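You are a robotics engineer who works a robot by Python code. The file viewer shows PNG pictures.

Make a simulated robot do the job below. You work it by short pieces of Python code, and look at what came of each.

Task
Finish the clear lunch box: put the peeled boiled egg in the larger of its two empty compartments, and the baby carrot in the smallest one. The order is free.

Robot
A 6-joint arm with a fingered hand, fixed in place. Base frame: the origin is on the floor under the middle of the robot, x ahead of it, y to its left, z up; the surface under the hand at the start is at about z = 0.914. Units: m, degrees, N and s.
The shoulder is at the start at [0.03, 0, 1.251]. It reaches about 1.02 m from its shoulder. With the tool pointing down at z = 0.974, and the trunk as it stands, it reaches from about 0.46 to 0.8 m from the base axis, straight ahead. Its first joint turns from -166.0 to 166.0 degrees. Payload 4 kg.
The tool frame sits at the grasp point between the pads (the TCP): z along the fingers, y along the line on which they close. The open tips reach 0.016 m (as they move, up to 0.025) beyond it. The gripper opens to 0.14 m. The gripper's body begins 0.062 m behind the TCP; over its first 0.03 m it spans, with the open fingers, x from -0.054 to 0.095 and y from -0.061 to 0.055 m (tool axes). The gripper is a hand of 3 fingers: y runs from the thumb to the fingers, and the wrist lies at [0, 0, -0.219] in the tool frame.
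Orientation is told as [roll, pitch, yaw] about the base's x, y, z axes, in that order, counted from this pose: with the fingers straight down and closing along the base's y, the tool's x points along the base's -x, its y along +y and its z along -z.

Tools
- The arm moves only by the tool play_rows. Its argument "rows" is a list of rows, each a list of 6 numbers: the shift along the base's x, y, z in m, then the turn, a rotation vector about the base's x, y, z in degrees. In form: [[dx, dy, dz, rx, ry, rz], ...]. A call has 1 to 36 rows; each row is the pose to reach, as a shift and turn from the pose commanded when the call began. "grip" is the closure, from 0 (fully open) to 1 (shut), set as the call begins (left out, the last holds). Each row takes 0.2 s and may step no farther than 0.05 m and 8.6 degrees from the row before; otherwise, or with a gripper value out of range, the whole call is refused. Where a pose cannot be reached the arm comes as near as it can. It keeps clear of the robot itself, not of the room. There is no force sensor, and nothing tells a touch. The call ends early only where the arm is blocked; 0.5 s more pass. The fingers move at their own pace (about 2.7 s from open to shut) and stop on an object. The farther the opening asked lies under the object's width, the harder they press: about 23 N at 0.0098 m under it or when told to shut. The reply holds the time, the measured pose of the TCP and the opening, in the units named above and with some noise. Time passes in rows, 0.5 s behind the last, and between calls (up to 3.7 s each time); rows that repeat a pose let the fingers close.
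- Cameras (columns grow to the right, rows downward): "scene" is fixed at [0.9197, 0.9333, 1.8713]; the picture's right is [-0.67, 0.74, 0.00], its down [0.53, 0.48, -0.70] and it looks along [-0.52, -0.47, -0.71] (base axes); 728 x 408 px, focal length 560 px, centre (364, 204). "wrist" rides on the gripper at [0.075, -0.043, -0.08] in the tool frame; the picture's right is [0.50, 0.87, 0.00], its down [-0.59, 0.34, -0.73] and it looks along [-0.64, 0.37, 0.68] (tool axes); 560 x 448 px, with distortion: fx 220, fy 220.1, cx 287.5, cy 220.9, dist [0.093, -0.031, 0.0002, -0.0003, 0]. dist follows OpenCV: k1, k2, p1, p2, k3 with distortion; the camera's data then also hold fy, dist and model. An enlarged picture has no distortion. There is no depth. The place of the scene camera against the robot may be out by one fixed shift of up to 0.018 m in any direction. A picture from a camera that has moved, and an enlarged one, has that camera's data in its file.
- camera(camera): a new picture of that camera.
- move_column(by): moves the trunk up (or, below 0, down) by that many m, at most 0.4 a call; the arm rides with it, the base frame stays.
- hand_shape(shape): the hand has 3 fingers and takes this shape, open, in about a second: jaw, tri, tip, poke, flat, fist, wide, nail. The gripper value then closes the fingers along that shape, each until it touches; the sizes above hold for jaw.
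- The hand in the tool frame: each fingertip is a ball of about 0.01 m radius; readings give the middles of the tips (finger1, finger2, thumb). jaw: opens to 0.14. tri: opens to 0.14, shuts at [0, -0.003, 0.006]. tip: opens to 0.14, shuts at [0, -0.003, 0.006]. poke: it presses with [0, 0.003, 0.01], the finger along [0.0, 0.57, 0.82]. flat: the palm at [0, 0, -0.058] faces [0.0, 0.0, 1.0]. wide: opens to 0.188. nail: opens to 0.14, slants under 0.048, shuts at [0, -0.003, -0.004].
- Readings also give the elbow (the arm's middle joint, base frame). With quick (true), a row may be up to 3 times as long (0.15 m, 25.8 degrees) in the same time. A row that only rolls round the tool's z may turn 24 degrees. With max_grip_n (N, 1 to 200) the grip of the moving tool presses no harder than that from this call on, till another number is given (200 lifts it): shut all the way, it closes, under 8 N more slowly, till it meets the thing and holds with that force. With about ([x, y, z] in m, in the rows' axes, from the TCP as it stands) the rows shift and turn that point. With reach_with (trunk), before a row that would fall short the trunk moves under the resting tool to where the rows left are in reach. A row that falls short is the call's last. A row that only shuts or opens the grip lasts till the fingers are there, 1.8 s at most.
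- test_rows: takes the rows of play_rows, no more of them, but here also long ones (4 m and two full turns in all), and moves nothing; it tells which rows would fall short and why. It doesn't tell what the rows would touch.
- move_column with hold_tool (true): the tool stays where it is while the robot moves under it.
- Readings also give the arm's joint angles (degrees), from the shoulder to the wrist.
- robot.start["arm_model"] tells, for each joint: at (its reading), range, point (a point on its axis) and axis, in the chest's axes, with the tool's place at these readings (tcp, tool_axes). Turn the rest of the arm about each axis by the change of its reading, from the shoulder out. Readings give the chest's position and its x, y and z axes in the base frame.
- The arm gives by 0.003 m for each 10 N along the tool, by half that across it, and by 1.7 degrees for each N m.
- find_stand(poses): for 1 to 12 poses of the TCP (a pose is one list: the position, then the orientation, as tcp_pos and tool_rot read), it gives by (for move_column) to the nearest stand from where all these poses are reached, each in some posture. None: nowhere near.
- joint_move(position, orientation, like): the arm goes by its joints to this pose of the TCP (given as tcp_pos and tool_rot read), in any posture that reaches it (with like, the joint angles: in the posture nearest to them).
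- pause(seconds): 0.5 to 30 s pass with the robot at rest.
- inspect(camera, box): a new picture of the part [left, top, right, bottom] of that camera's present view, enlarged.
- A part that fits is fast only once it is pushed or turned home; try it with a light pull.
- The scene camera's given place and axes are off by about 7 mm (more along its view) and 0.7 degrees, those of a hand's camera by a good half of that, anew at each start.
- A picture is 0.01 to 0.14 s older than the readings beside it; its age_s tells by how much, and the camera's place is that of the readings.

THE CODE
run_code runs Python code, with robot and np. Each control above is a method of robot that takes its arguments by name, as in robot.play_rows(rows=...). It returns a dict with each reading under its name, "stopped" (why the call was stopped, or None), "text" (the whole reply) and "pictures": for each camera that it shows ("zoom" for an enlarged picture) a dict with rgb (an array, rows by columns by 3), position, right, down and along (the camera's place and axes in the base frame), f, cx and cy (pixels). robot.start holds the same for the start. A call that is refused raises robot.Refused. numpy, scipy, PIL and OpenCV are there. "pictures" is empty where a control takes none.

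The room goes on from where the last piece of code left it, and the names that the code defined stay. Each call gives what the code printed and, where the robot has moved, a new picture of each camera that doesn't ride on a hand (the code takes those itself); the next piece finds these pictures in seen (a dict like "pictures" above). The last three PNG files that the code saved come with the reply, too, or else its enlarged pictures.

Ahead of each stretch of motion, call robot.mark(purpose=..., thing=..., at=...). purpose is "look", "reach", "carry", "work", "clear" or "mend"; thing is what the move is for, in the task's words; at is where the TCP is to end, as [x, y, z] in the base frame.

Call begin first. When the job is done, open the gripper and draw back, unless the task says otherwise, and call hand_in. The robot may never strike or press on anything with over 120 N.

Request:
begin()

```text
The code runs in /workdir/runs/start0.
time_s: 0.0
tcp_pos: [0.322, 0.3557, 1.2539]
tool_rot: [-0.1, -0.1, 0.0]
width: 0.14
shape: jaw
fingertips: [[0.069, 0.04, 0.0058], [-0.0683, 0.0398, 0.0064], [0.0006, -0.0799, 0.0061]]
joint angles: [-50.6, 8.3, 0.0, 114.1, 0.0, 90.0, -39.4]
elbow: [0.0632, 0.0421, 1.6129]
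trunk travel left (down, up): [-0.25, 0.34]
chest position: [-0.0006, 0.0005, 1.2499]
chest axes: [[1.0, 0.0004, -0.0001], [-0.0004, 1.0, -0.0002], [0.0001, 0.0002, 1.0]]
at 0 s; pictures: scene
```

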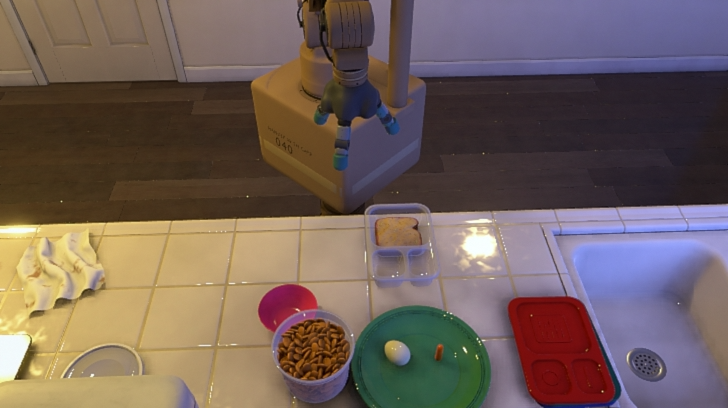

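```python
import json
for k,v in robot.start.items():
    if k!='pictures': print(k, v)
for k,p in robot.start['pictures'].items():
    print(k,{a:b for a,b in p.items() if a!='rgb'})
from PIL import Image
z1=robot.inspect(camera='scene',box=[340,195,460,295])
z2=robot.inspect(camera='scene',box=[345,300,495,408])
w=robot.camera(camera='wrist')
for n,z in (('z1',z1),('z2',z2),('w0',w)):
    for k,p in z['pictures'].items():
        print(n,k,p['rgb'].shape,{a:b for a,b in p.items() if a!='rgb'})
        Image.fromarray(p['rgb']).save(n+'.png')
```

```text
stopped None
text time_s: 0.0
tcp_pos: [0.322, 0.3557, 1.2539]
tool_rot: [-0.1, -0.1, 0.0]
width: 0.14
shape: jaw
fingertips: [[0.069, 0.04, 0.0058], [-0.0683, 0.0398, 0.0064], [0.0006, -0.0799, 0.0061]]
joint angles: [-50.6, 8.3, 0.0, 114.1, 0.0, 90.0, -39.4]
elbow: [0.0632, 0.0421, 1.6129]
trunk travel left (down, up): [-0.25, 0.34]
chest position: [-0.0006, 0.0005, 1.2499]
chest axes: [[1.0, 0.0004, -0.0001], [-0.0004, 1.0, -0.0002], [0.0001, 0.0002, 1.0]]
time_s 0.0
tcp_pos [0.322, 0.3557, 1.2539]
tool_rot [-0.1, -0.1, 0.0]
width 0.14
shape jaw
fingertips [[0.069, 0.04, 0.0058], [-0.0683, 0.0398, 0.0064], [0.0006, -0.0799, 0.0061]]
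joint angles [-50.6, 8.3, 0.0, 114.1, 0.0, 90.0, -39.4]
elbow [0.0632, 0.0421, 1.6129]
trunk travel left (down, up) [-0.25, 0.34]
chest position [-0.0006, 0.0005, 1.2499]
chest axes [[1.0, 0.0004, -0.0001], [-0.0004, 1.0, -0.0002], [0.0001, 0.0002, 1.0]]
arm_model {'at': [-50.59, 8.3, 0.0, 114.06, -0.01, 90.0, -39.43], 'range': [[-164.0, 164.0], [-52.0, 84.0], [0.0, 0.0], [28.0, 167.0], [-164.0, 164.0], [-115.0, 115.0], [-172.0, 172.0]], 'point': [[0.0299, -0.0002, -0.1654], [0.0298, -0.0002, 0.0003], [0.0398, 0.0119, 0.1083], [0.0632, 0.0403, 0.3604], [0.258, 0.2774, 0.2235], [0.3214, 0.3546, 0.2236], [0.3215, 0.3546, 0.1586]], 'axis': [[0.0001, 0.0002, -1.0], [0.0, 0.0, 0.0], [0.0, 0.0, 0.0], [0.0, 0.0, 0.0], [0.6349, 0.7726, 0.0002], [-0.7726, 0.6349, -0.0001], [0.0002, 0.0001, -1.0]], 'slides': [False, False, False, False, False, False, False], 'tcp': [0.3215, 0.3547, 0.0045], 'tool_axes': [[-1.0, -0.0004, -0.0002], [-0.0004, 1.0, 0.0001], [0.0002, 0.0001, -1.0]]}
scene {'position': array([0.9197, 0.9333, 1.8713]), 'right': array([-0.6728,  0.7399,  0.    ]), 'down': array([ 0.5267,  0.479 , -0.7022]), 'along': array([-0.5196, -0.4724, -0.7119]), 'f': 560.5, 'cx': 364.0, 'cy': 204.0, 'age_s': 0.068}
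wrist {'position': array([0.247 , 0.3127, 1.3344]), 'right': array([-4.998e-01,  8.661e-01, -5.000e-04]), 'down': array([0.5878, 0.3395, 0.7343]), 'along': array([ 0.6362,  0.3667, -0.6788]), 'f': 220.0, 'cx': 287.5, 'cy': 220.9, 'fy': 220.1, 'dist': array([ 0.093 , -0.031 ,  0.0002, -0.0003,  0.    ]), 'model': 'radial', 'age_s': 0.025}
z1 zoom (408, 728, 3) {'position': array([0.9197, 0.9333, 1.8713]), 'right': array([-0.6728,  0.7399,  0.    ]), 'down': array([ 0.5267,  0.479 , -0.7022]), 'along': array([-0.5196, -0.4724, -0.7119]), 'f': 2286.8, 'cx': 217.1, 'cy': 36.7, 'age_s': 0.068}
z2 zoom (408, 728, 3) {'position': array([0.9197, 0.9333, 1.8713]), 'right': array([-0.6728,  0.7399,  0.    ]), 'down': array([ 0.5267,  0.479 , -0.7022]), 'along': array([-0.5196, -0.4724, -0.7119]), 'f': 2117.4, 'cx': 152.4, 'cy': -362.7, 'age_s': 0.068}
w0 wrist (448, 560, 3) {'position': array([0.247 , 0.3127, 1.3344]), 'right': array([-4.998e-01,  8.661e-01, -5.000e-04]), 'down': array([0.5878, 0.3395, 0.7343]), 'along': array([ 0.6362,  0.3667, -0.6788]), 'f': 220.0, 'cx': 287.5, 'cy': 220.9, 'fy': 220.1, 'dist': array([ 0.093 , -0.031 ,  0.0002, -0.0003,  0.    ]), 'model': 'radial', 'age_s': 0.025}
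at 0 s; pictures: z1.png, z2.png, w0.png
```

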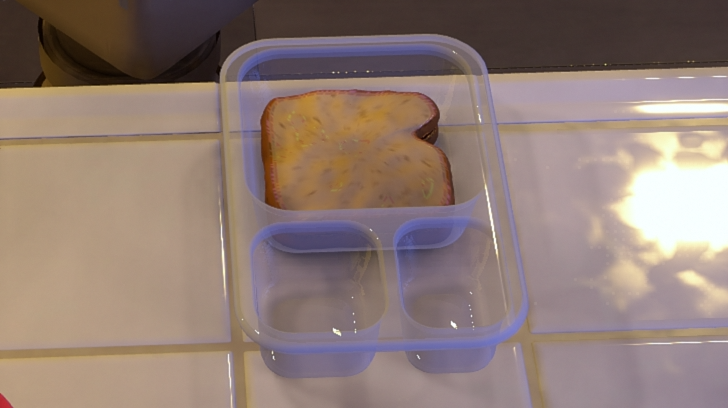

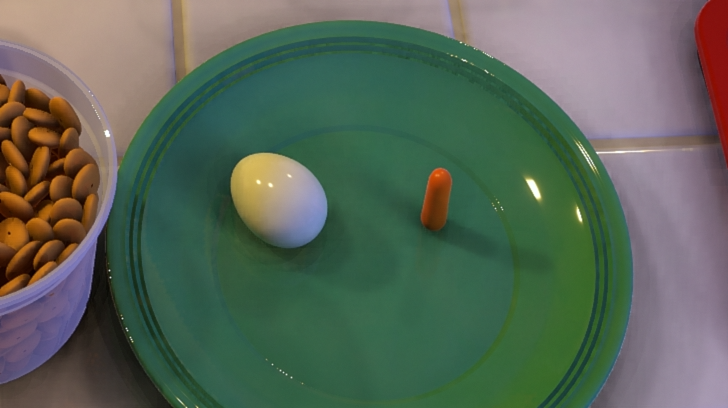

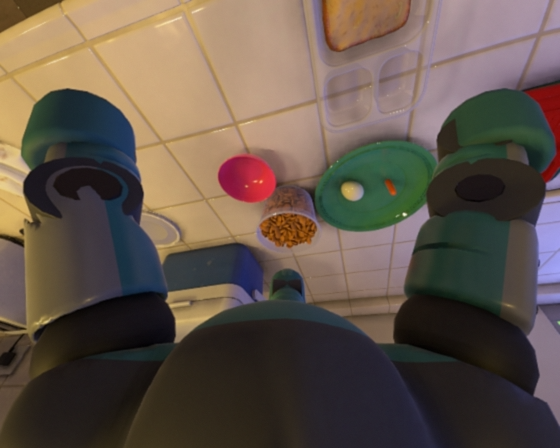

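```python
import cv2
def cam(r):
    return list(r['pictures'].values())[0]
def save(p,n): Image.fromarray(p['rgb']).save(n+'.png')
Z1=cam(z1);Z2=cam(z2);W0=cam(w);S0=robot.start['pictures']['scene']
WA=cam(robot.inspect(camera='wrist',box=[305,135,445,235])); save(WA,'wa')
WB=cam(robot.inspect(camera='wrist',box=[290,0,460,140])); save(WB,'wb')
SA=cam(robot.inspect(camera='scene',box=[372,325,462,378])); save(SA,'sa')
for p in (WA,WB,SA): print(p['rgb'].shape,{a:b for a,b in p.items() if a!='rgb'})
```

```text
(445, 560, 3) {'position': array([0.247 , 0.3127, 1.3344]), 'right': array([-4.998e-01,  8.661e-01, -5.000e-04]), 'down': array([0.5878, 0.3395, 0.7343]), 'along': array([ 0.6362,  0.3667, -0.6788]), 'f': 914.9, 'cx': -71.9, 'cy': 369.6, 'age_s': 0.025}
(445, 560, 3) {'position': array([0.247 , 0.3127, 1.3344]), 'right': array([-4.998e-01,  8.661e-01, -5.000e-04]), 'down': array([0.5878, 0.3395, 0.7343]), 'along': array([ 0.6362,  0.3667, -0.6788]), 'f': 744.8, 'cx': -2.8, 'cy': 706.5, 'age_s': 0.025}
(408, 728, 3) {'position': array([0.9197, 0.9333, 1.8713]), 'right': array([-0.6728,  0.7399,  0.    ]), 'down': array([ 0.5267,  0.479 , -0.7022]), 'along': array([-0.5196, -0.4724, -0.7119]), 'f': 4314.7, 'cx': -44.0, 'cy': -931.5, 'age_s': 0.068}
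at 0 s; pictures: wa.png, wb.png, sa.png
```

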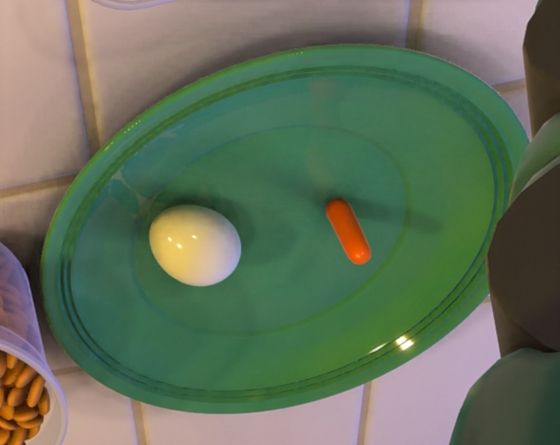

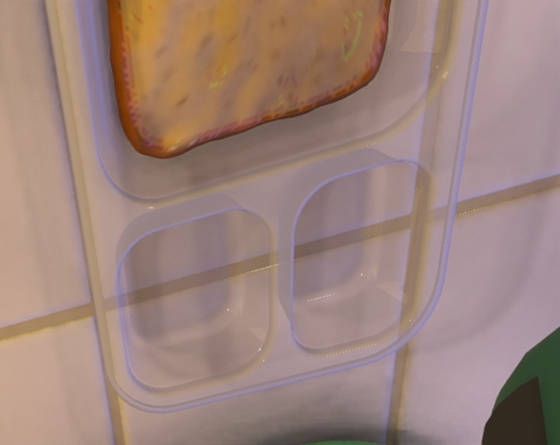

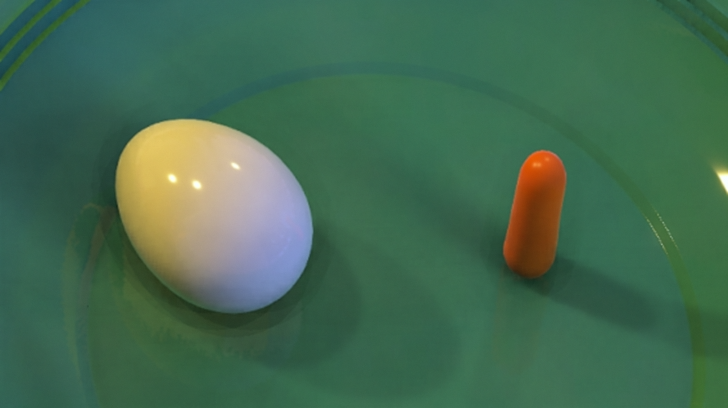

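```python
def ray(p,u,v):
    if 'dist' in p and p.get('dist') is not None and np.any(p['dist']):
        K=np.array([[p['f'],0,p['cx']],[0,p.get('fy',p['f']),p['cy']],[0,0,1]])
        x,y=cv2.undistortPoints(np.array([[[u,v]]],float),K,np.array(p['dist']))[0,0]
    else: x,y=(u-p['cx'])/p['f'],(v-p['cy'])/p['f']
    d=p['right']*x+p['down']*y+p['along']
    return np.array(p['position']),d/np.linalg.norm(d)
def onz(p,u,v,z):
    o,d=ray(p,u,v); return o+d*(z-o[2])/d[2]
def tri(*obs):
    A=np.zeros((3,3));b=np.zeros(3);R=[]
    for p,u,v in obs:
        o,d=ray(p,u,v);M=np.eye(3)-np.outer(d,d);A+=M;b+=M@o;R.append((o,M))
    X=np.linalg.solve(A,b)
    return X.round(4),[round(float(np.linalg.norm(M@(X-o))),4) for o,M in R]
def proj(p,X):
    X=np.atleast_2d(X)-p['position']
    c=np.stack([X@p['right'],X@p['down'],X@p['along']],1)
    x=c[:,0]/c[:,2];y=c[:,1]/c[:,2]
    if 'dist' in p and p.get('dist') is not None:
        k1,k2,p1,p2,k3=p['dist'];r2=x*x+y*y;s=1+k1*r2+k2*r2**2+k3*r2**3
        x,y=x*s+2*p1*x*y+p2*(r2+2*x*x),y*s+p1*(r2+2*y*y)+2*p2*x*y
    return np.stack([x*p['f']+p['cx'],y*p.get('fy',p['f'])+p['cy']],1)
print('egg',tri((SA,214,216),(WA,195,245)))
print('carrot mid',tri((SA,534,214),(WA,349,231)))
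print('carrot near robot end',tri((SA,543,172),(WA,338,211)))
print('carrot far end',tri((SA,528,255),(WA,359,253)))
print('tile x1',tri((Z1,237,347),(WB,100,309)))
print('tile x2',tri((Z1,528,338),(WB,415,219)))
for n,(a,b) in dict(t1=((237,347),(100,309)),t2=((528,338),(415,219))).items():
    print(n,onz(Z1,*a,.914),onz(WB,*b,.914))
SB=cam(robot.inspect(camera='scene',box=[360,238,445,293])); save(SB,'sb')
WC=cam(robot.inspect(camera='wrist',box=[315,35,435,138])); save(WC,'wc')
```

```text
egg (array([0.4702, 0.6167, 0.9165]), [0.0046, 0.0046])
carrot mid (array([0.4171, 0.6777, 0.9234]), [0.0076, 0.0076])
carrot near robot end (array([0.4086, 0.6687, 0.9194]), [0.0027, 0.0027])
carrot far end (array([0.426 , 0.6869, 0.9288]), [0.0118, 0.0118])
tile x1 (array([0.3577, 0.441 , 0.876 ]), [0.0031, 0.0031])
tile x2 (array([0.2421, 0.5553, 0.8772]), [0.0083, 0.0083])
t1 [0.38128327 0.45776492 0.914     ] [0.34653091 0.43246804 0.914     ]
t2 [0.27508022 0.5659356  0.914     ] [0.23652241 0.54119721 0.914     ]
at 0 s; pictures: sb.png, wc.png
```

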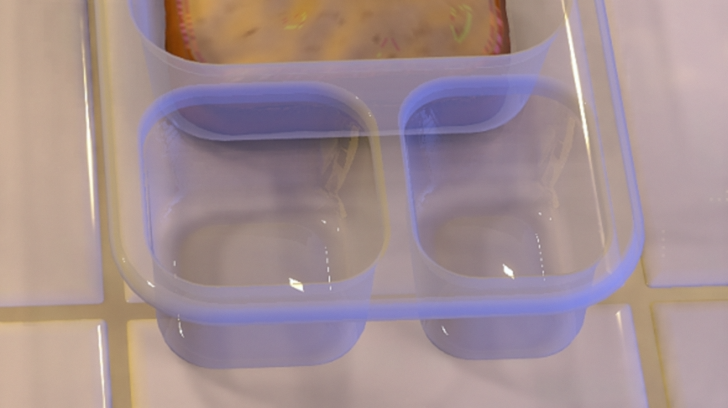

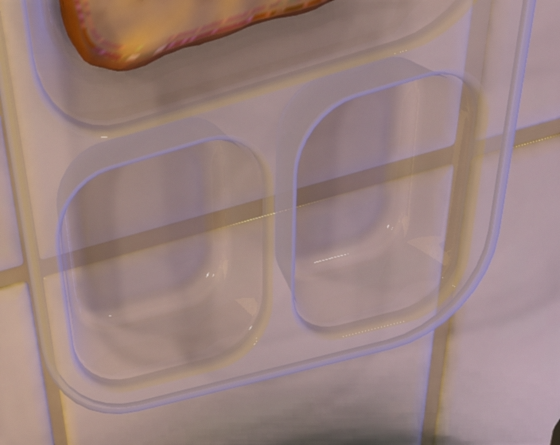

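```python
from scipy.spatial.transform import Rotation as Rot
R0=np.diag([-1.,1,-1])
def Rtool(rpy): return Rot.from_euler('xyz',rpy,degrees=True).as_matrix()@R0
def tips(r): return np.array(r['tcp_pos'])+np.array(r['fingertips'])@Rtool(r['tool_rot']).T
SH=cam(robot.inspect(camera='scene',box=[300,70,420,180]))
T=tips(robot.start);print(T)
def draw(p,pts,n,col=(255,0,0),r=3,scale=1):
    im=np.ascontiguousarray(p['rgb']).copy()
    if scale!=1: im=cv2.resize(im,None,fx=scale,fy=scale,interpolation=cv2.INTER_CUBIC)
    for u,v in proj(p,pts):
        if abs(u)<1e4 and abs(v)<1e4: cv2.circle(im,(int(round(u*scale)),int(round(v*scale))),r,col,1)
    Image.fromarray(im).save(n+'.png')
print(proj(SH,T)); draw(SH,T,'sh',r=12,scale=2)
print(proj(W0,T)); draw(W0,T,'w0t',r=12,scale=2)
```

```text
[[0.25301035 0.39568982 1.24790978]
 [0.39031119 0.39548877 1.24754976]
 [0.3214104  0.27578948 1.24793842]]
[[479.8829913  156.71315289]
 [289.60599623 286.70630333]
 [214.94156194 121.6327066 ]]
[[458.31381552 142.05064975]
 [287.64228007 280.53004038]
 [114.97199255 140.33227406]]
at 0 s; pictures: sh.png, w0t.png
```

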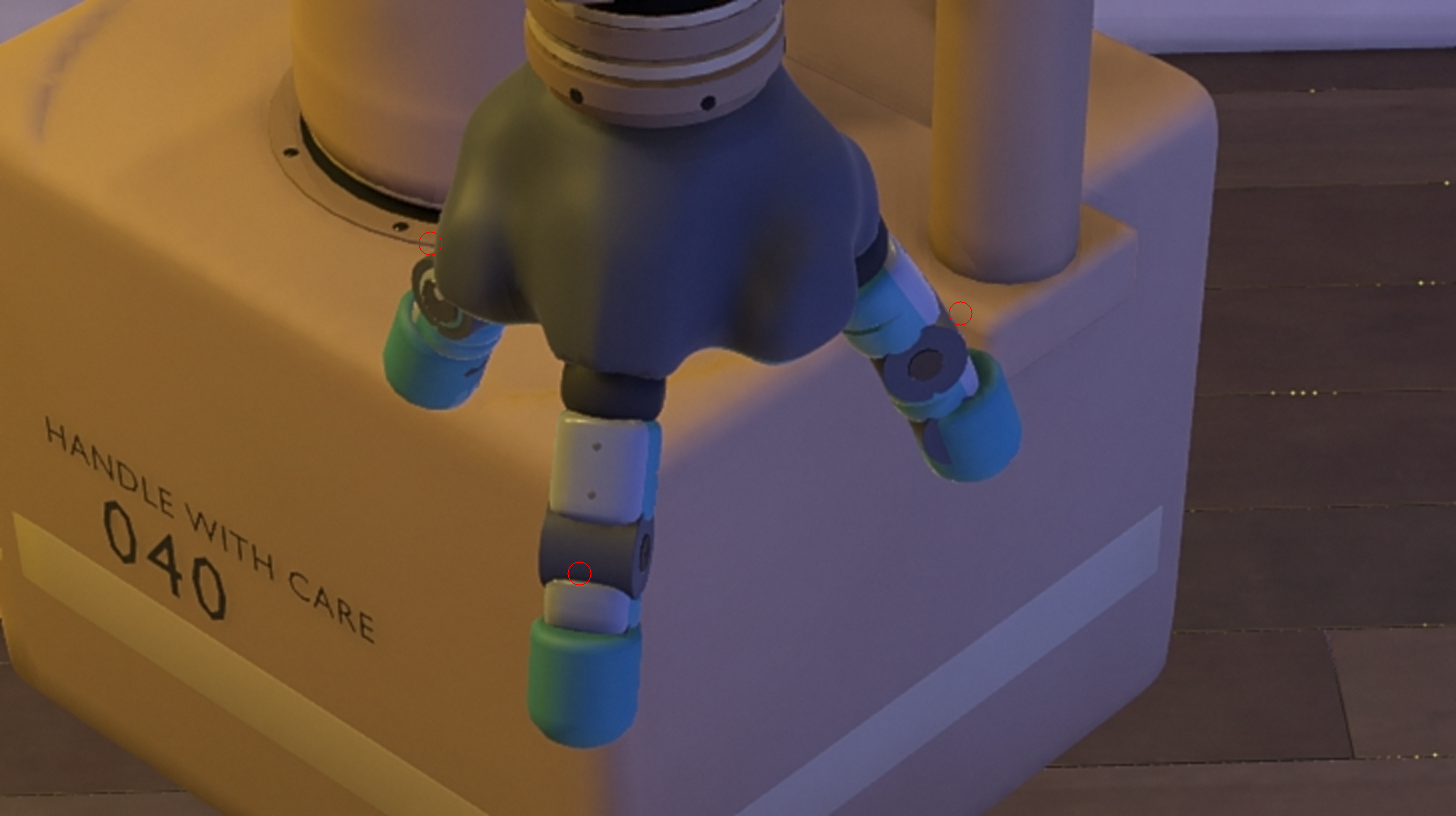

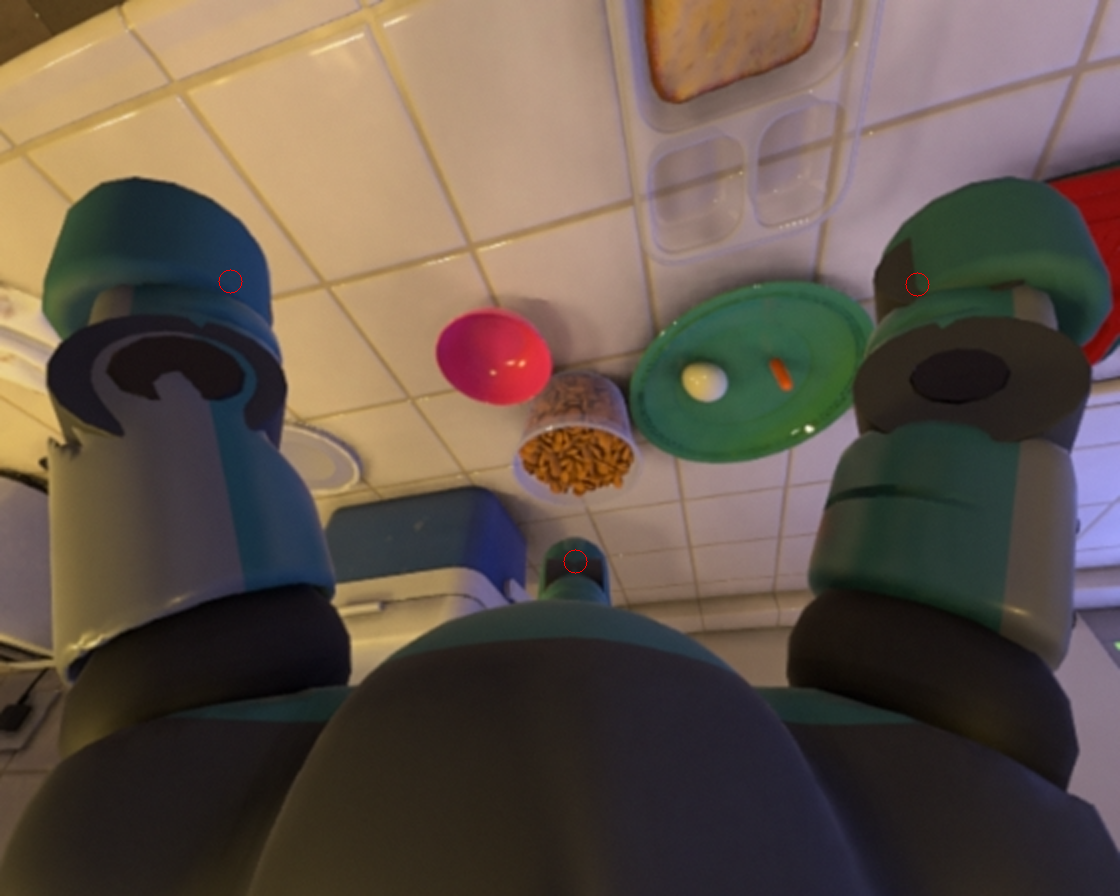

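```python
SC=cam(robot.inspect(camera='scene',box=[130,205,370,340])); 
SD=cam(robot.inspect(camera='scene',box=[340,205,580,340])); 
WD=cam(robot.inspect(camera='wrist',box=[80,0,330,200])); 
def up(p,n,s=2): Image.fromarray(cv2.resize(p['rgb'],None,fx=s,fy=s,interpolation=cv2.INTER_CUBIC)).save(n+'.png')
up(SC,'sc');up(SD,'sd');up(WD,'wd')
```

```text
at 0 s; pictures: sc.png, sd.png, wd.png
```

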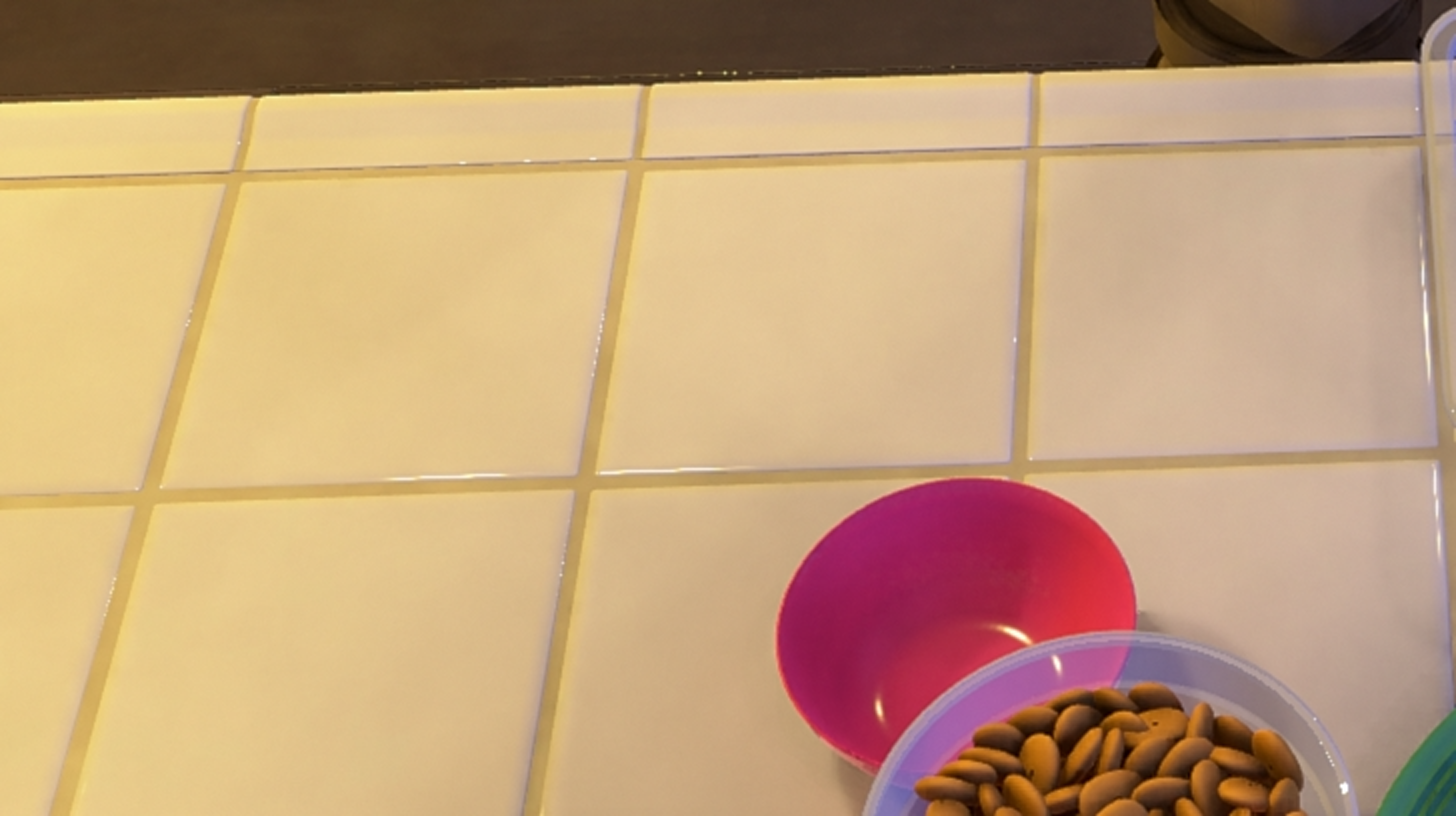

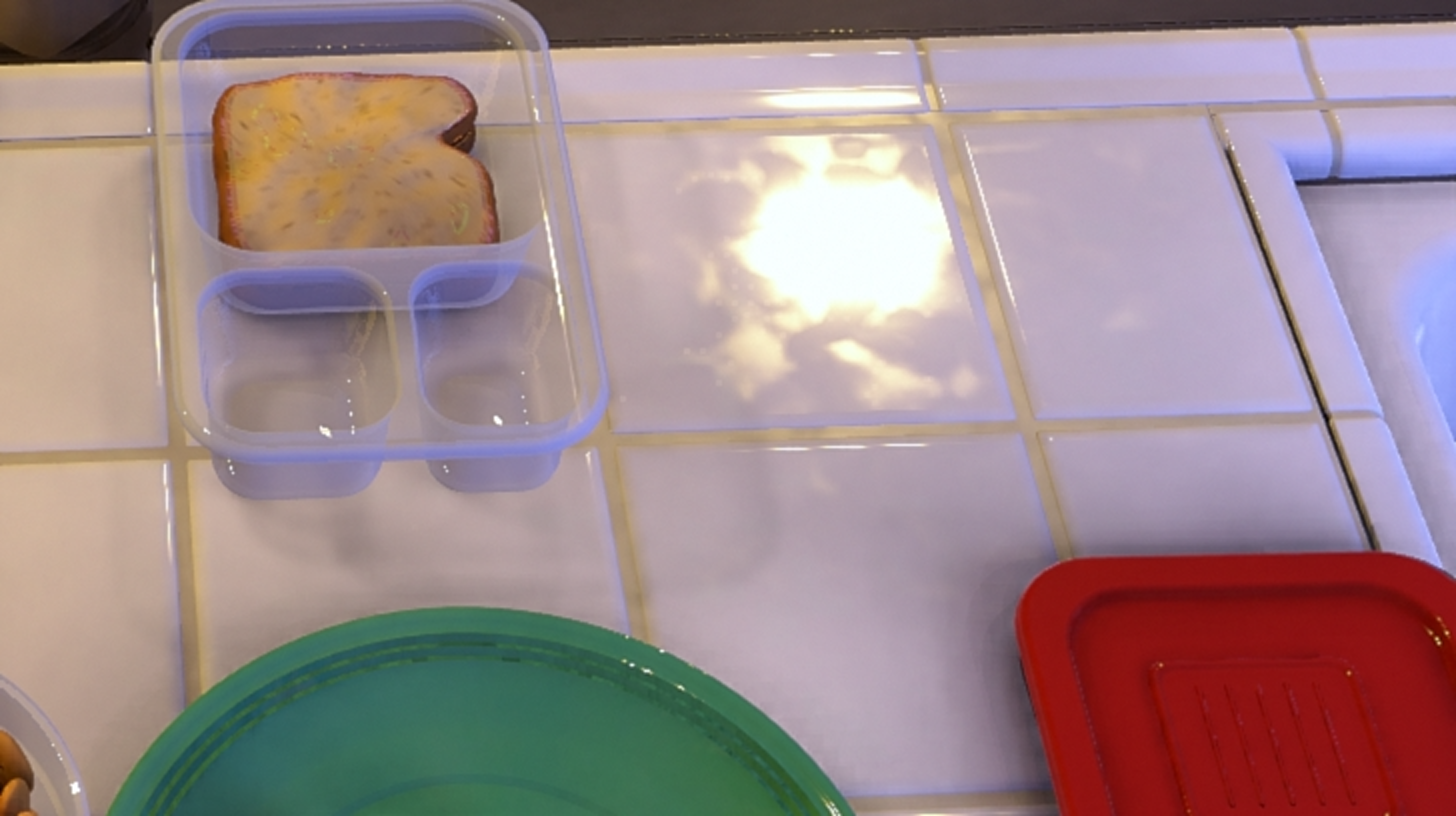

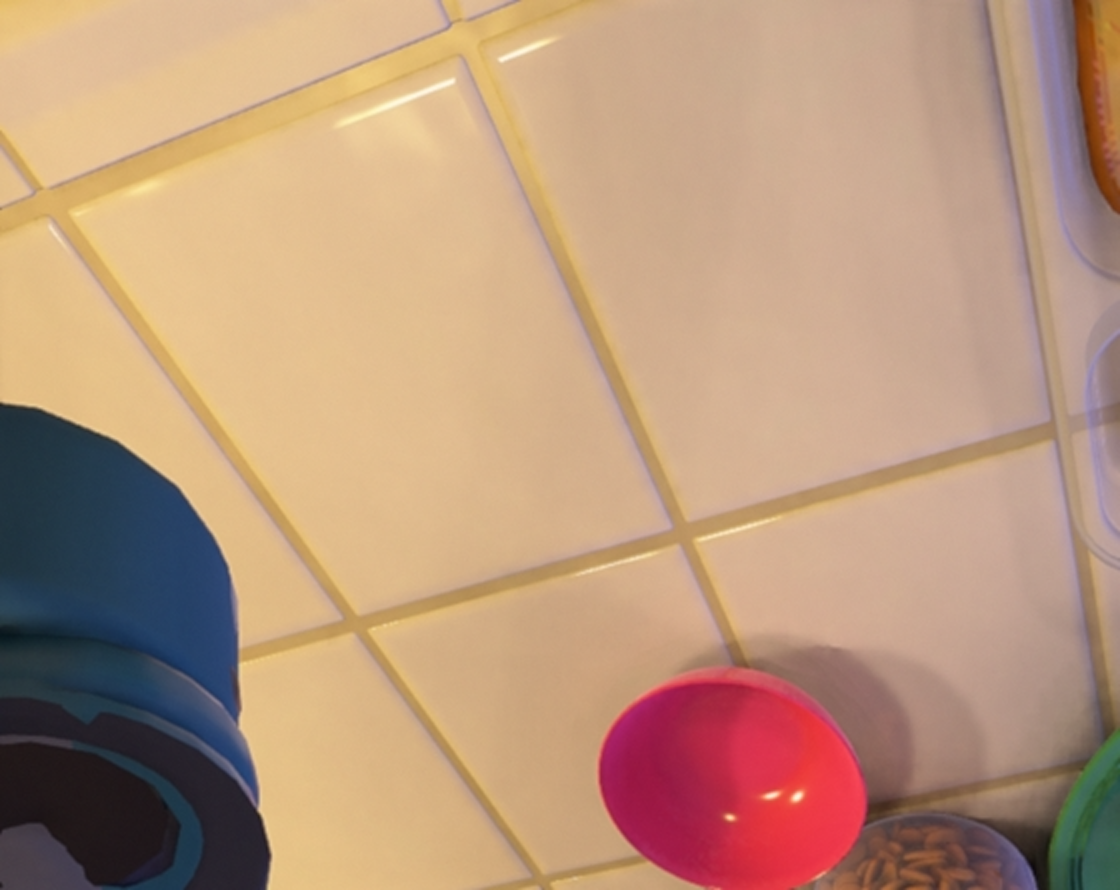

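```python
from scipy.optimize import least_squares
def corr(p,c,tool=None):
    # c: shift(3), rotvec(3, rad) in the camera's own axes
    q=dict(p);A=np.stack([p['right'],p['down'],p['along']],1)
    U,_,Vt=np.linalg.svd(A);A=U@Vt
    q['position']=np.array(p['position'])+A@c[:3]
    B=A@Rot.from_rotvec(c[3:]).as_matrix()
    q['right'],q['down'],q['along']=B.T
    return q
gs=[(SC,2,[(-3,0,234,177),(-2,0,634,165),(-1,0,1032,153),(0,0,1429,141),(-3,1,147,497),(-2,1,586,483),(-1,1,1020,468),(0,1,1447,455)]),
    (SD,2,[(0,1,178,454),(1,1,607,440),(2,1,1027,426),(2,0,942,118)])]
gw=[(WD,2,[(-2,0,55,203),(-1,0,467,38),(-2,1,356,624),(-1,1,684,533),(0,1,1061,428),(-2,2,541,879)]),(WC,1,[(1,1,463,153)]),(W0,2,[(2,1,1080,68)])]
tipobs=[(968,432),(584,697),(432,362)]
def grid(g,i,j):
    a=g[2];return np.array([g[0]+g[3]*(-i*np.sin(a)+(j-1)*np.cos(a)),g[1]+g[3]*(i*np.cos(a)+(j-1)*np.sin(a)),g[4]])
def res(x,verbose=False):
    cs,cw,g=x[:6],x[6:12],x[12:]
    r=[]
    for L,c in((gs,cs),(gw,cw)):
        for p,s,pts in L:
            q=corr(p,c)
            for i,j,u,v in pts:
                e=(proj(q,grid(g,i,j))[0]-np.array([u,v])/s)/p['f']/(0.0007 if c is cs else 0.002)
                r+=list(e)
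    q=corr(SH,cs)
    r+=list(((proj(q,T)-np.array(tipobs)/2)/SH['f']/0.003).ravel())
    r+=list(cs[:3]/0.012)+list(cs[3:]/0.010)+list(cw[:3]/0.003)+list(cw[3:]/0.006)+[(g[4]-0.914)/0.003]
    # egg, carrot seen in both
    for a,b in (((214,216),(195,245)),((534,214),(349,231))):
        o1,d1=ray(corr(SA,cs),*a);o2,d2=ray(corr(WA,cw),*b);n=np.cross(d1,d2);n/=np.linalg.norm(n)
        r.append((o1-o2)@n/0.001)
    return np.array(r)
x0=np.r_[np.zeros(12),0.35,0.43,0.75,0.152,0.914]
s=least_squares(res,x0);X=s.x
print(X.round(4),np.degrees(X[14]));print(res(X).round(1))
cs,cw=X[:6],X[6:12]
S=lambda p:corr(p,cs); W=lambda p:corr(p,cw)
print('egg',tri((S(SA),214,216),(W(WA),195,245)))
print('carrot mid',tri((S(SA),534,214),(W(WA),349,231)))
print('carrot near robot end',tri((S(SA),543,172),(W(WA),338,211)))
print('carrot far end',tri((S(SA),528,255),(W(WA),359,253)))
```

```text
[ 8.000e-04 -1.320e-02 -7.000e-03  1.680e-02 -1.500e-03 -4.800e-03
  1.600e-03 -1.500e-03  5.700e-03 -3.200e-03 -7.500e-03 -5.700e-03
  3.505e-01  4.305e-01  7.859e-01  1.545e-01  9.136e-01] 45.02629679797104
[ 0.5 -0.1  0.8 -0.1  0.7 -0.1 -0.2 -0.1 -0.5  0.2 -1.  -0.  -1.   0.2
  0.5 -0.3  0.4  0.1 -0.5  0.   0.9  0.  -1.  -0.3 -0.4 -0.4 -0.6 -0.3
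  1.1  0.   0.1  0.2  0.4  0.2  1.   0.7  0.5 -0.5 -0.9  0.3 -0.3  0.8
  0.1  0.4  0.6  0.6  0.1 -1.1 -0.6  1.7 -0.2 -0.5  0.5 -0.5  1.9 -0.5
 -1.2 -1.  -0.1 -0.1  0.5]
egg (array([0.4577, 0.5998, 0.9392]), [0.0, 0.0])
carrot mid (array([0.4065, 0.6593, 0.9448]), [0.0003, 0.0003])
carrot near robot end (array([0.3982, 0.6504, 0.9418]), [0.0045, 0.0045])
carrot far end (array([0.4152, 0.6684, 0.9491]), [0.0044, 0.0044])
at 0 s; pictures: none, as the robot has not moved
```

```python
print('carrot top',tri((S(SA),543,172),(W(WA),359,253)))
print('carrot base',tri((S(SA),528,255),(W(WA),338,211)))
SE=cam(robot.inspect(camera='scene',box=[415,335,475,370])); up(SE,'se')
WE=cam(robot.inspect(camera='wrist',box=[335,160,425,215])); up(WE,'we')
```

```text
carrot top (array([0.4062, 0.659 , 0.9631]), [0.0002, 0.0002])
carrot base (array([0.4071, 0.6597, 0.9266]), [0.0, 0.0])
at 0 s; pictures: se.png, we.png
```

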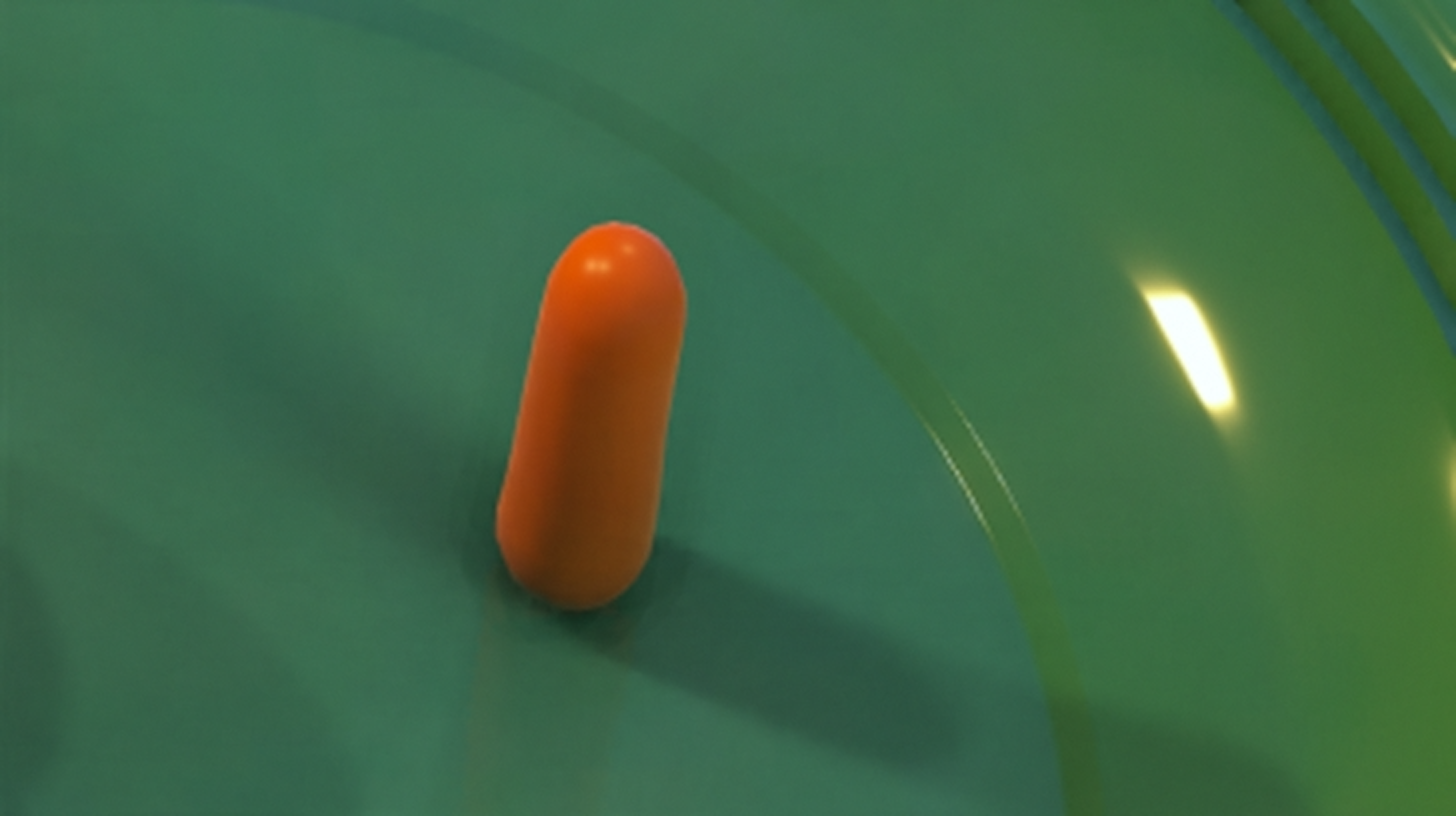

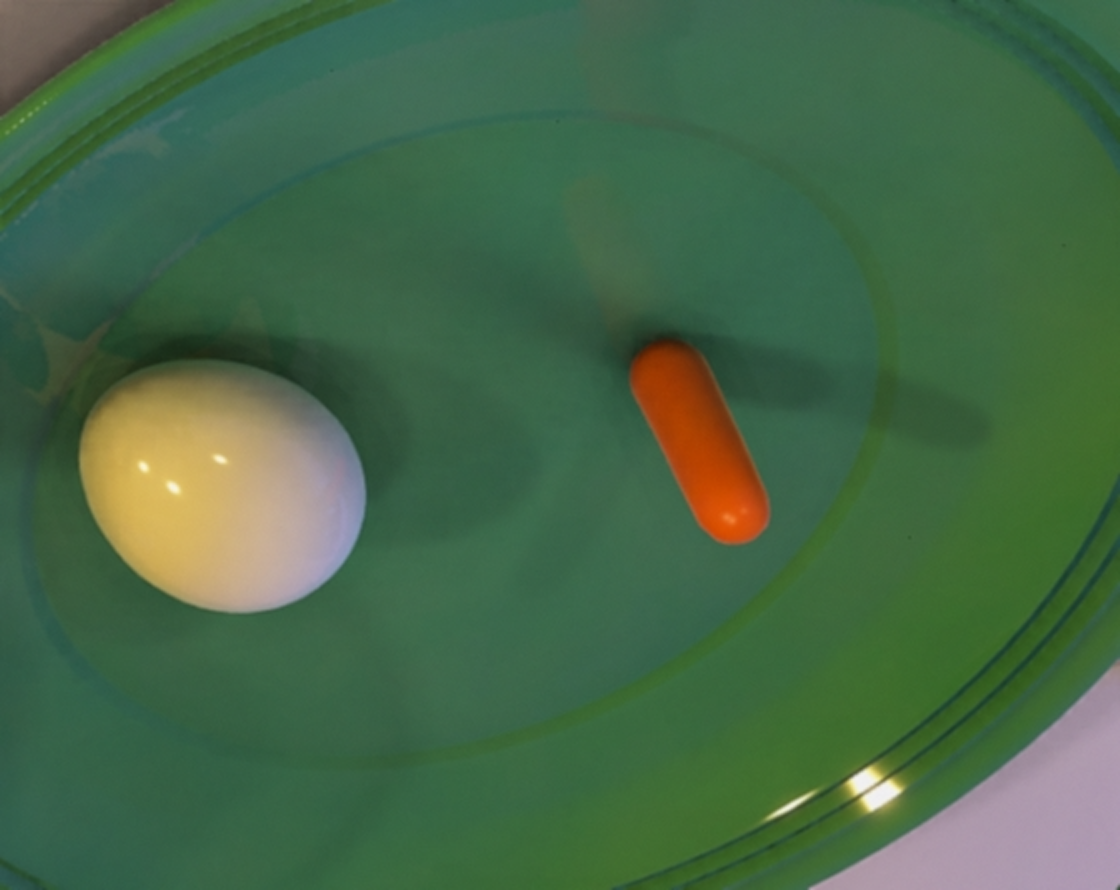

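```python
def contour(p,seed,kind):
    im=cv2.GaussianBlur(p['rgb'],(0,0),1).astype(float)
    d=im[...,0]-im[...,1]
    m=(d>-22).astype(np.uint8) if kind=='egg' else (d>10).astype(np.uint8)
    n,l=cv2.connectedComponents(m);m=(l==l[seed[1],seed[0]]).astype(np.uint8)
    c=max(cv2.findContours(m,cv2.RETR_EXTERNAL,cv2.CHAIN_APPROX_NONE)[0],key=len)[:,0].astype(float)
    return c
def contour_egg(p,seed,th):
    im=cv2.GaussianBlur(p['rgb'],(0,0),1).astype(float)
    m=(im[...,0]>th).astype(np.uint8)
    n,l=cv2.connectedComponents(m);m=(l==l[seed[1],seed[0]]).astype(np.uint8)
    return max(cv2.findContours(m,cv2.RETR_EXTERNAL,cv2.CHAIN_APPROX_NONE)[0],key=len)[:,0].astype(float)
c1=contour_egg(SA,(214,216),72);c2=contour_egg(WE,(110,240),80)
def eggpts(x,n=40):
    c=x[:3];yaw,pit,a,b,k=x[3:8]
    t=np.linspace(0,np.pi,n)[:,None];ph=np.linspace(0,2*np.pi,n)[None]
    s=np.cos(t);r=b*np.sin(t)*(1-k*s)
    P=np.stack([a*s+0*ph,r*np.cos(ph),r*np.sin(ph)],-1).reshape(-1,3)
    return c+P@Rot.from_euler('ZY',[yaw,-pit]).as_matrix().T
ang=np.linspace(0,2*np.pi,36,endpoint=False);D=np.stack([np.cos(ang),np.sin(ang)],1)
def eggres(x,views):
    P=eggpts(x,80);r=[]
    for p,c in views:
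        dist=np.linalg.norm(x[:3]-p['position'])
        r+=list(((proj(p,P)@D.T).max(0)-(c@D.T).max(0))/p['f']*dist*1000)
    return np.array(r)
views=[(S(SA),c1),(W(WE),c2)]
for y0 in (-1.5,1.5):
    e=least_squares(eggres,[0.4577,0.5998,0.939,y0,0,0.028,0.021,0.1],args=(views,),x_scale=[.01,.01,.01,1,1,.01,.01,.3])
    print(e.x.round(4),np.degrees(e.x[3:5]),np.abs(e.fun).max(),e.cost)
EGG=e.x
up(SB,'sb2');up(WC,'wc2')
```

```text
[ 0.4576  0.5984  0.9405 -1.5641 -0.0067  0.0269  0.0204  0.0958] [-89.61577004  -0.38376828] 0.8402026011111309 2.543974805184073
[ 0.4576  0.5984  0.9405  1.5779  0.0073  0.0269  0.0204 -0.0954] [90.40956179  0.42063939] 0.8547562630411831 2.5363559812096366
at 0 s; pictures: sb2.png, wc2.png
```

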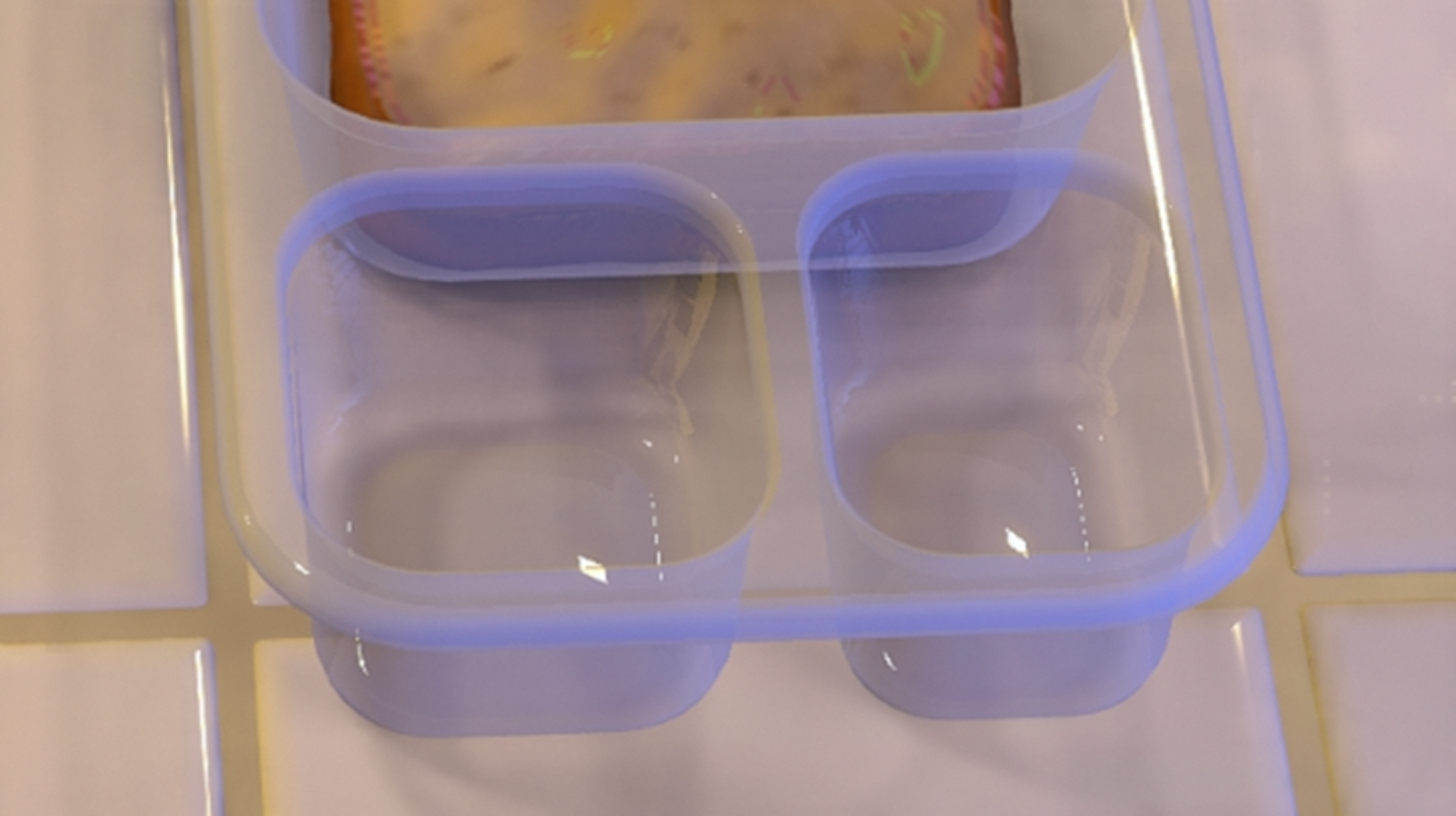

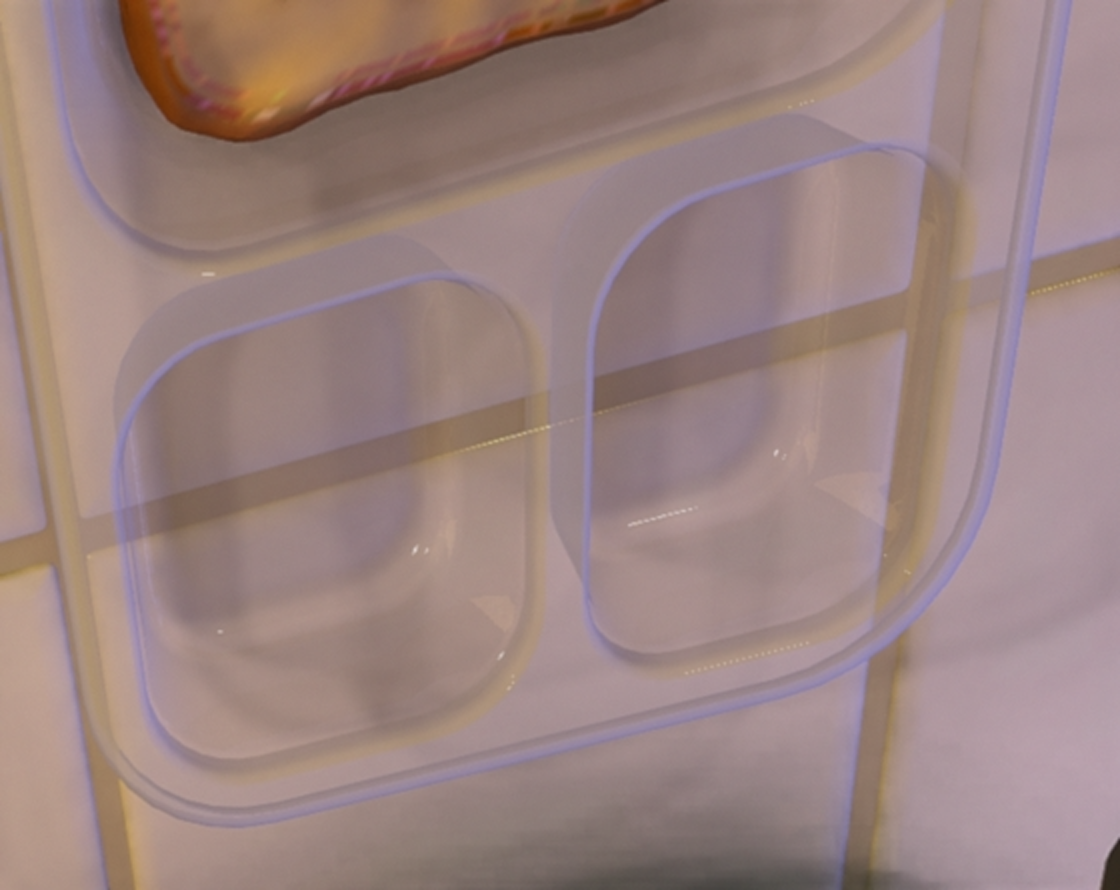

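```python
eu=np.array([-np.sqrt(.5),np.sqrt(.5),0]);ev=np.array([np.sqrt(.5),np.sqrt(.5),0])
def uv(P): P=np.array(P);return np.array([P@eu,P@ev,P[2]])
def xyz(u,v,z): return eu*u+ev*v+np.array([0,0,z])
sL=[(290,330),(296,470),(330,535),(420,572),(560,569),(690,558),(755,510),(765,440),(748,290),(720,225),(630,180),(500,182),(390,186),(320,225)]
wL=[(122,500),(135,640),(160,730),(230,765),(340,740),(450,705),(515,650),(532,560),(532,380),(510,305),(440,277),(330,305),(210,340),(140,400)]
sR=[(812,300),(830,450),(865,520),(940,553),(1050,552),(1150,540),(1210,490),(1212,400),(1188,260),(1150,200),(1070,165),(980,166),(890,170),(825,205)]
wR=[(590,400),(587,570),(600,635),(660,660),(760,635),(860,600),(915,545),(935,420),(958,250),(945,180),(880,147),(790,172),(690,200),(610,280)]
def rr(P,c,a,b,r,th):
    q=(P-c)@np.array([[np.cos(th),-np.sin(th)],[np.sin(th),np.cos(th)]])
    q=np.abs(q)-np.array([a-r,b-r])
    return np.linalg.norm(np.maximum(q,0),axis=1)+np.minimum(q.max(1),0)-r
def boxres(x):
    z,th,r=x[:3];out=[]
    for (s_,w_),k in (((sL,wL),x[3:7]),((sR,wR),x[7:11])):
        P=[uv(onz(S(SB),a/2,b/2,z))[:2] for a,b in s_]+[uv(onz(W(WC),a/2,b/2,z))[:2] for a,b in w_]
        out+=list(rr(np.array(P),k[:2],k[2],k[3],r,th)*1000)
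    return np.array(out)
b=least_squares(boxres,[0.96,0,0.015,0.1,0.55,0.03,0.035,0.17,0.55,0.025,0.035],x_scale=0.01)
print(b.x.round(4),np.degrees(b.x[1]),b.fun.round(1))
BL=xyz(*b.x[3:5],b.x[0]);BR=xyz(*b.x[7:9],b.x[0]);print(BL,BR)
print('bottoms',[uv(onz(S(SB),a/2,c/2,0.917)).round(4) for a,c in ((320,640),(735,640),(520,735),(845,640),(1172,620),(1010,718))])
print('egg',uv(EGG[:3]),'carrot',uv([0.4066,0.6593,0.945]))
# plate rim and almond tub
for n,pts in dict(plate=[(106,262),(180,85),(345,20),(540,88),(633,270),(590,405)],).items():
    for z in (0.93,0.935,0.94,0.945):
        print(n,z,[uv(onz(S(Z2),a,c,z))[:2].round(3).tolist() for a,c in pts])
        print('   w',[uv(onz(W(WA),a,c,z))[:2].round(3).tolist() for a,c in [(41,285),(130,128),(350,44),(510,110),(400,367),(210,413)]])
```

```text
[0.9618 0.0012 0.0182 0.0983 0.5457 0.0334 0.0354 0.1682 0.5457 0.0276
 0.0358] 0.06969165204531387 [-0.1  0.4  0.2  0.5  0.6  0.2 -0.1 -0.2 -0.  -0.5  0.2  0.4  0.4 -1.2
 -0.4  0.7  0.2 -0.1 -0.3 -1.1  0.1  0.3  0.2  0.4 -0.  -0.   0.  -0.2
 -0.1  0.   0.3  0.1 -0.  -0.4 -0.3  0.2  0.2 -0.2  0.2  0.2  0.5  0.5
 -0.4 -0.5  0.3  0.  -0.6  0.1  1.1 -0.4 -0.3 -0.2 -0.2 -0.6 -0.1 -0.1]
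[0.31629595 0.45537471 0.96180868] [0.26689929 0.50482689 0.96180868]
bottoms [array([0.0689, 0.5581, 0.917 ]), array([0.1294, 0.5606, 0.917 ]), array([0.0968, 0.5764, 0.917 ]), array([0.1455, 0.5612, 0.917 ]), array([0.1937, 0.5596, 0.917 ]), array([0.1679, 0.5763, 0.917 ])]
egg [0.09958463 0.74666522 0.94048816] carrot [0.17868588 0.75370512 0.945     ]
plate 0.93 [[0.013, 0.773], [0.055, 0.671], [0.147, 0.634], [0.245, 0.681], [0.273, 0.788], [0.238, 0.856]]
   w [[0.013, 0.764], [0.074, 0.671], [0.177, 0.652], [0.255, 0.708], [0.223, 0.891], [0.104, 0.908]]
plate 0.935 [[0.013, 0.776], [0.055, 0.675], [0.146, 0.637], [0.244, 0.685], [0.272, 0.791], [0.237, 0.859]]
   w [[0.014, 0.759], [0.074, 0.668], [0.176, 0.649], [0.252, 0.704], [0.22, 0.885], [0.103, 0.902]]
plate 0.94 [[0.013, 0.778], [0.054, 0.678], [0.145, 0.641], [0.243, 0.688], [0.27, 0.794], [0.236, 0.861]]
   w [[0.014, 0.755], [0.074, 0.664], [0.174, 0.646], [0.25, 0.7], [0.218, 0.879], [0.102, 0.895]]
plate 0.945 [[0.013, 0.781], [0.054, 0.681], [0.145, 0.644], [0.242, 0.691], [0.269, 0.796], [0.235, 0.863]]
   w [[0.014, 0.75], [0.073, 0.661], [0.172, 0.642], [0.247, 0.696], [0.216, 0.873], [0.102, 0.889]]
at 0 s; pictures: none, as the robot has not moved
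```

```python
SF=cam(robot.inspect(camera='scene',box=[250,280,400,408])); up(SF,'sf')
WF=cam(robot.inspect(camera='wrist',box=[230,165,350,260])); up(WF,'wf')
```

```text
at 0 s; pictures: sf.png, wf.png
```

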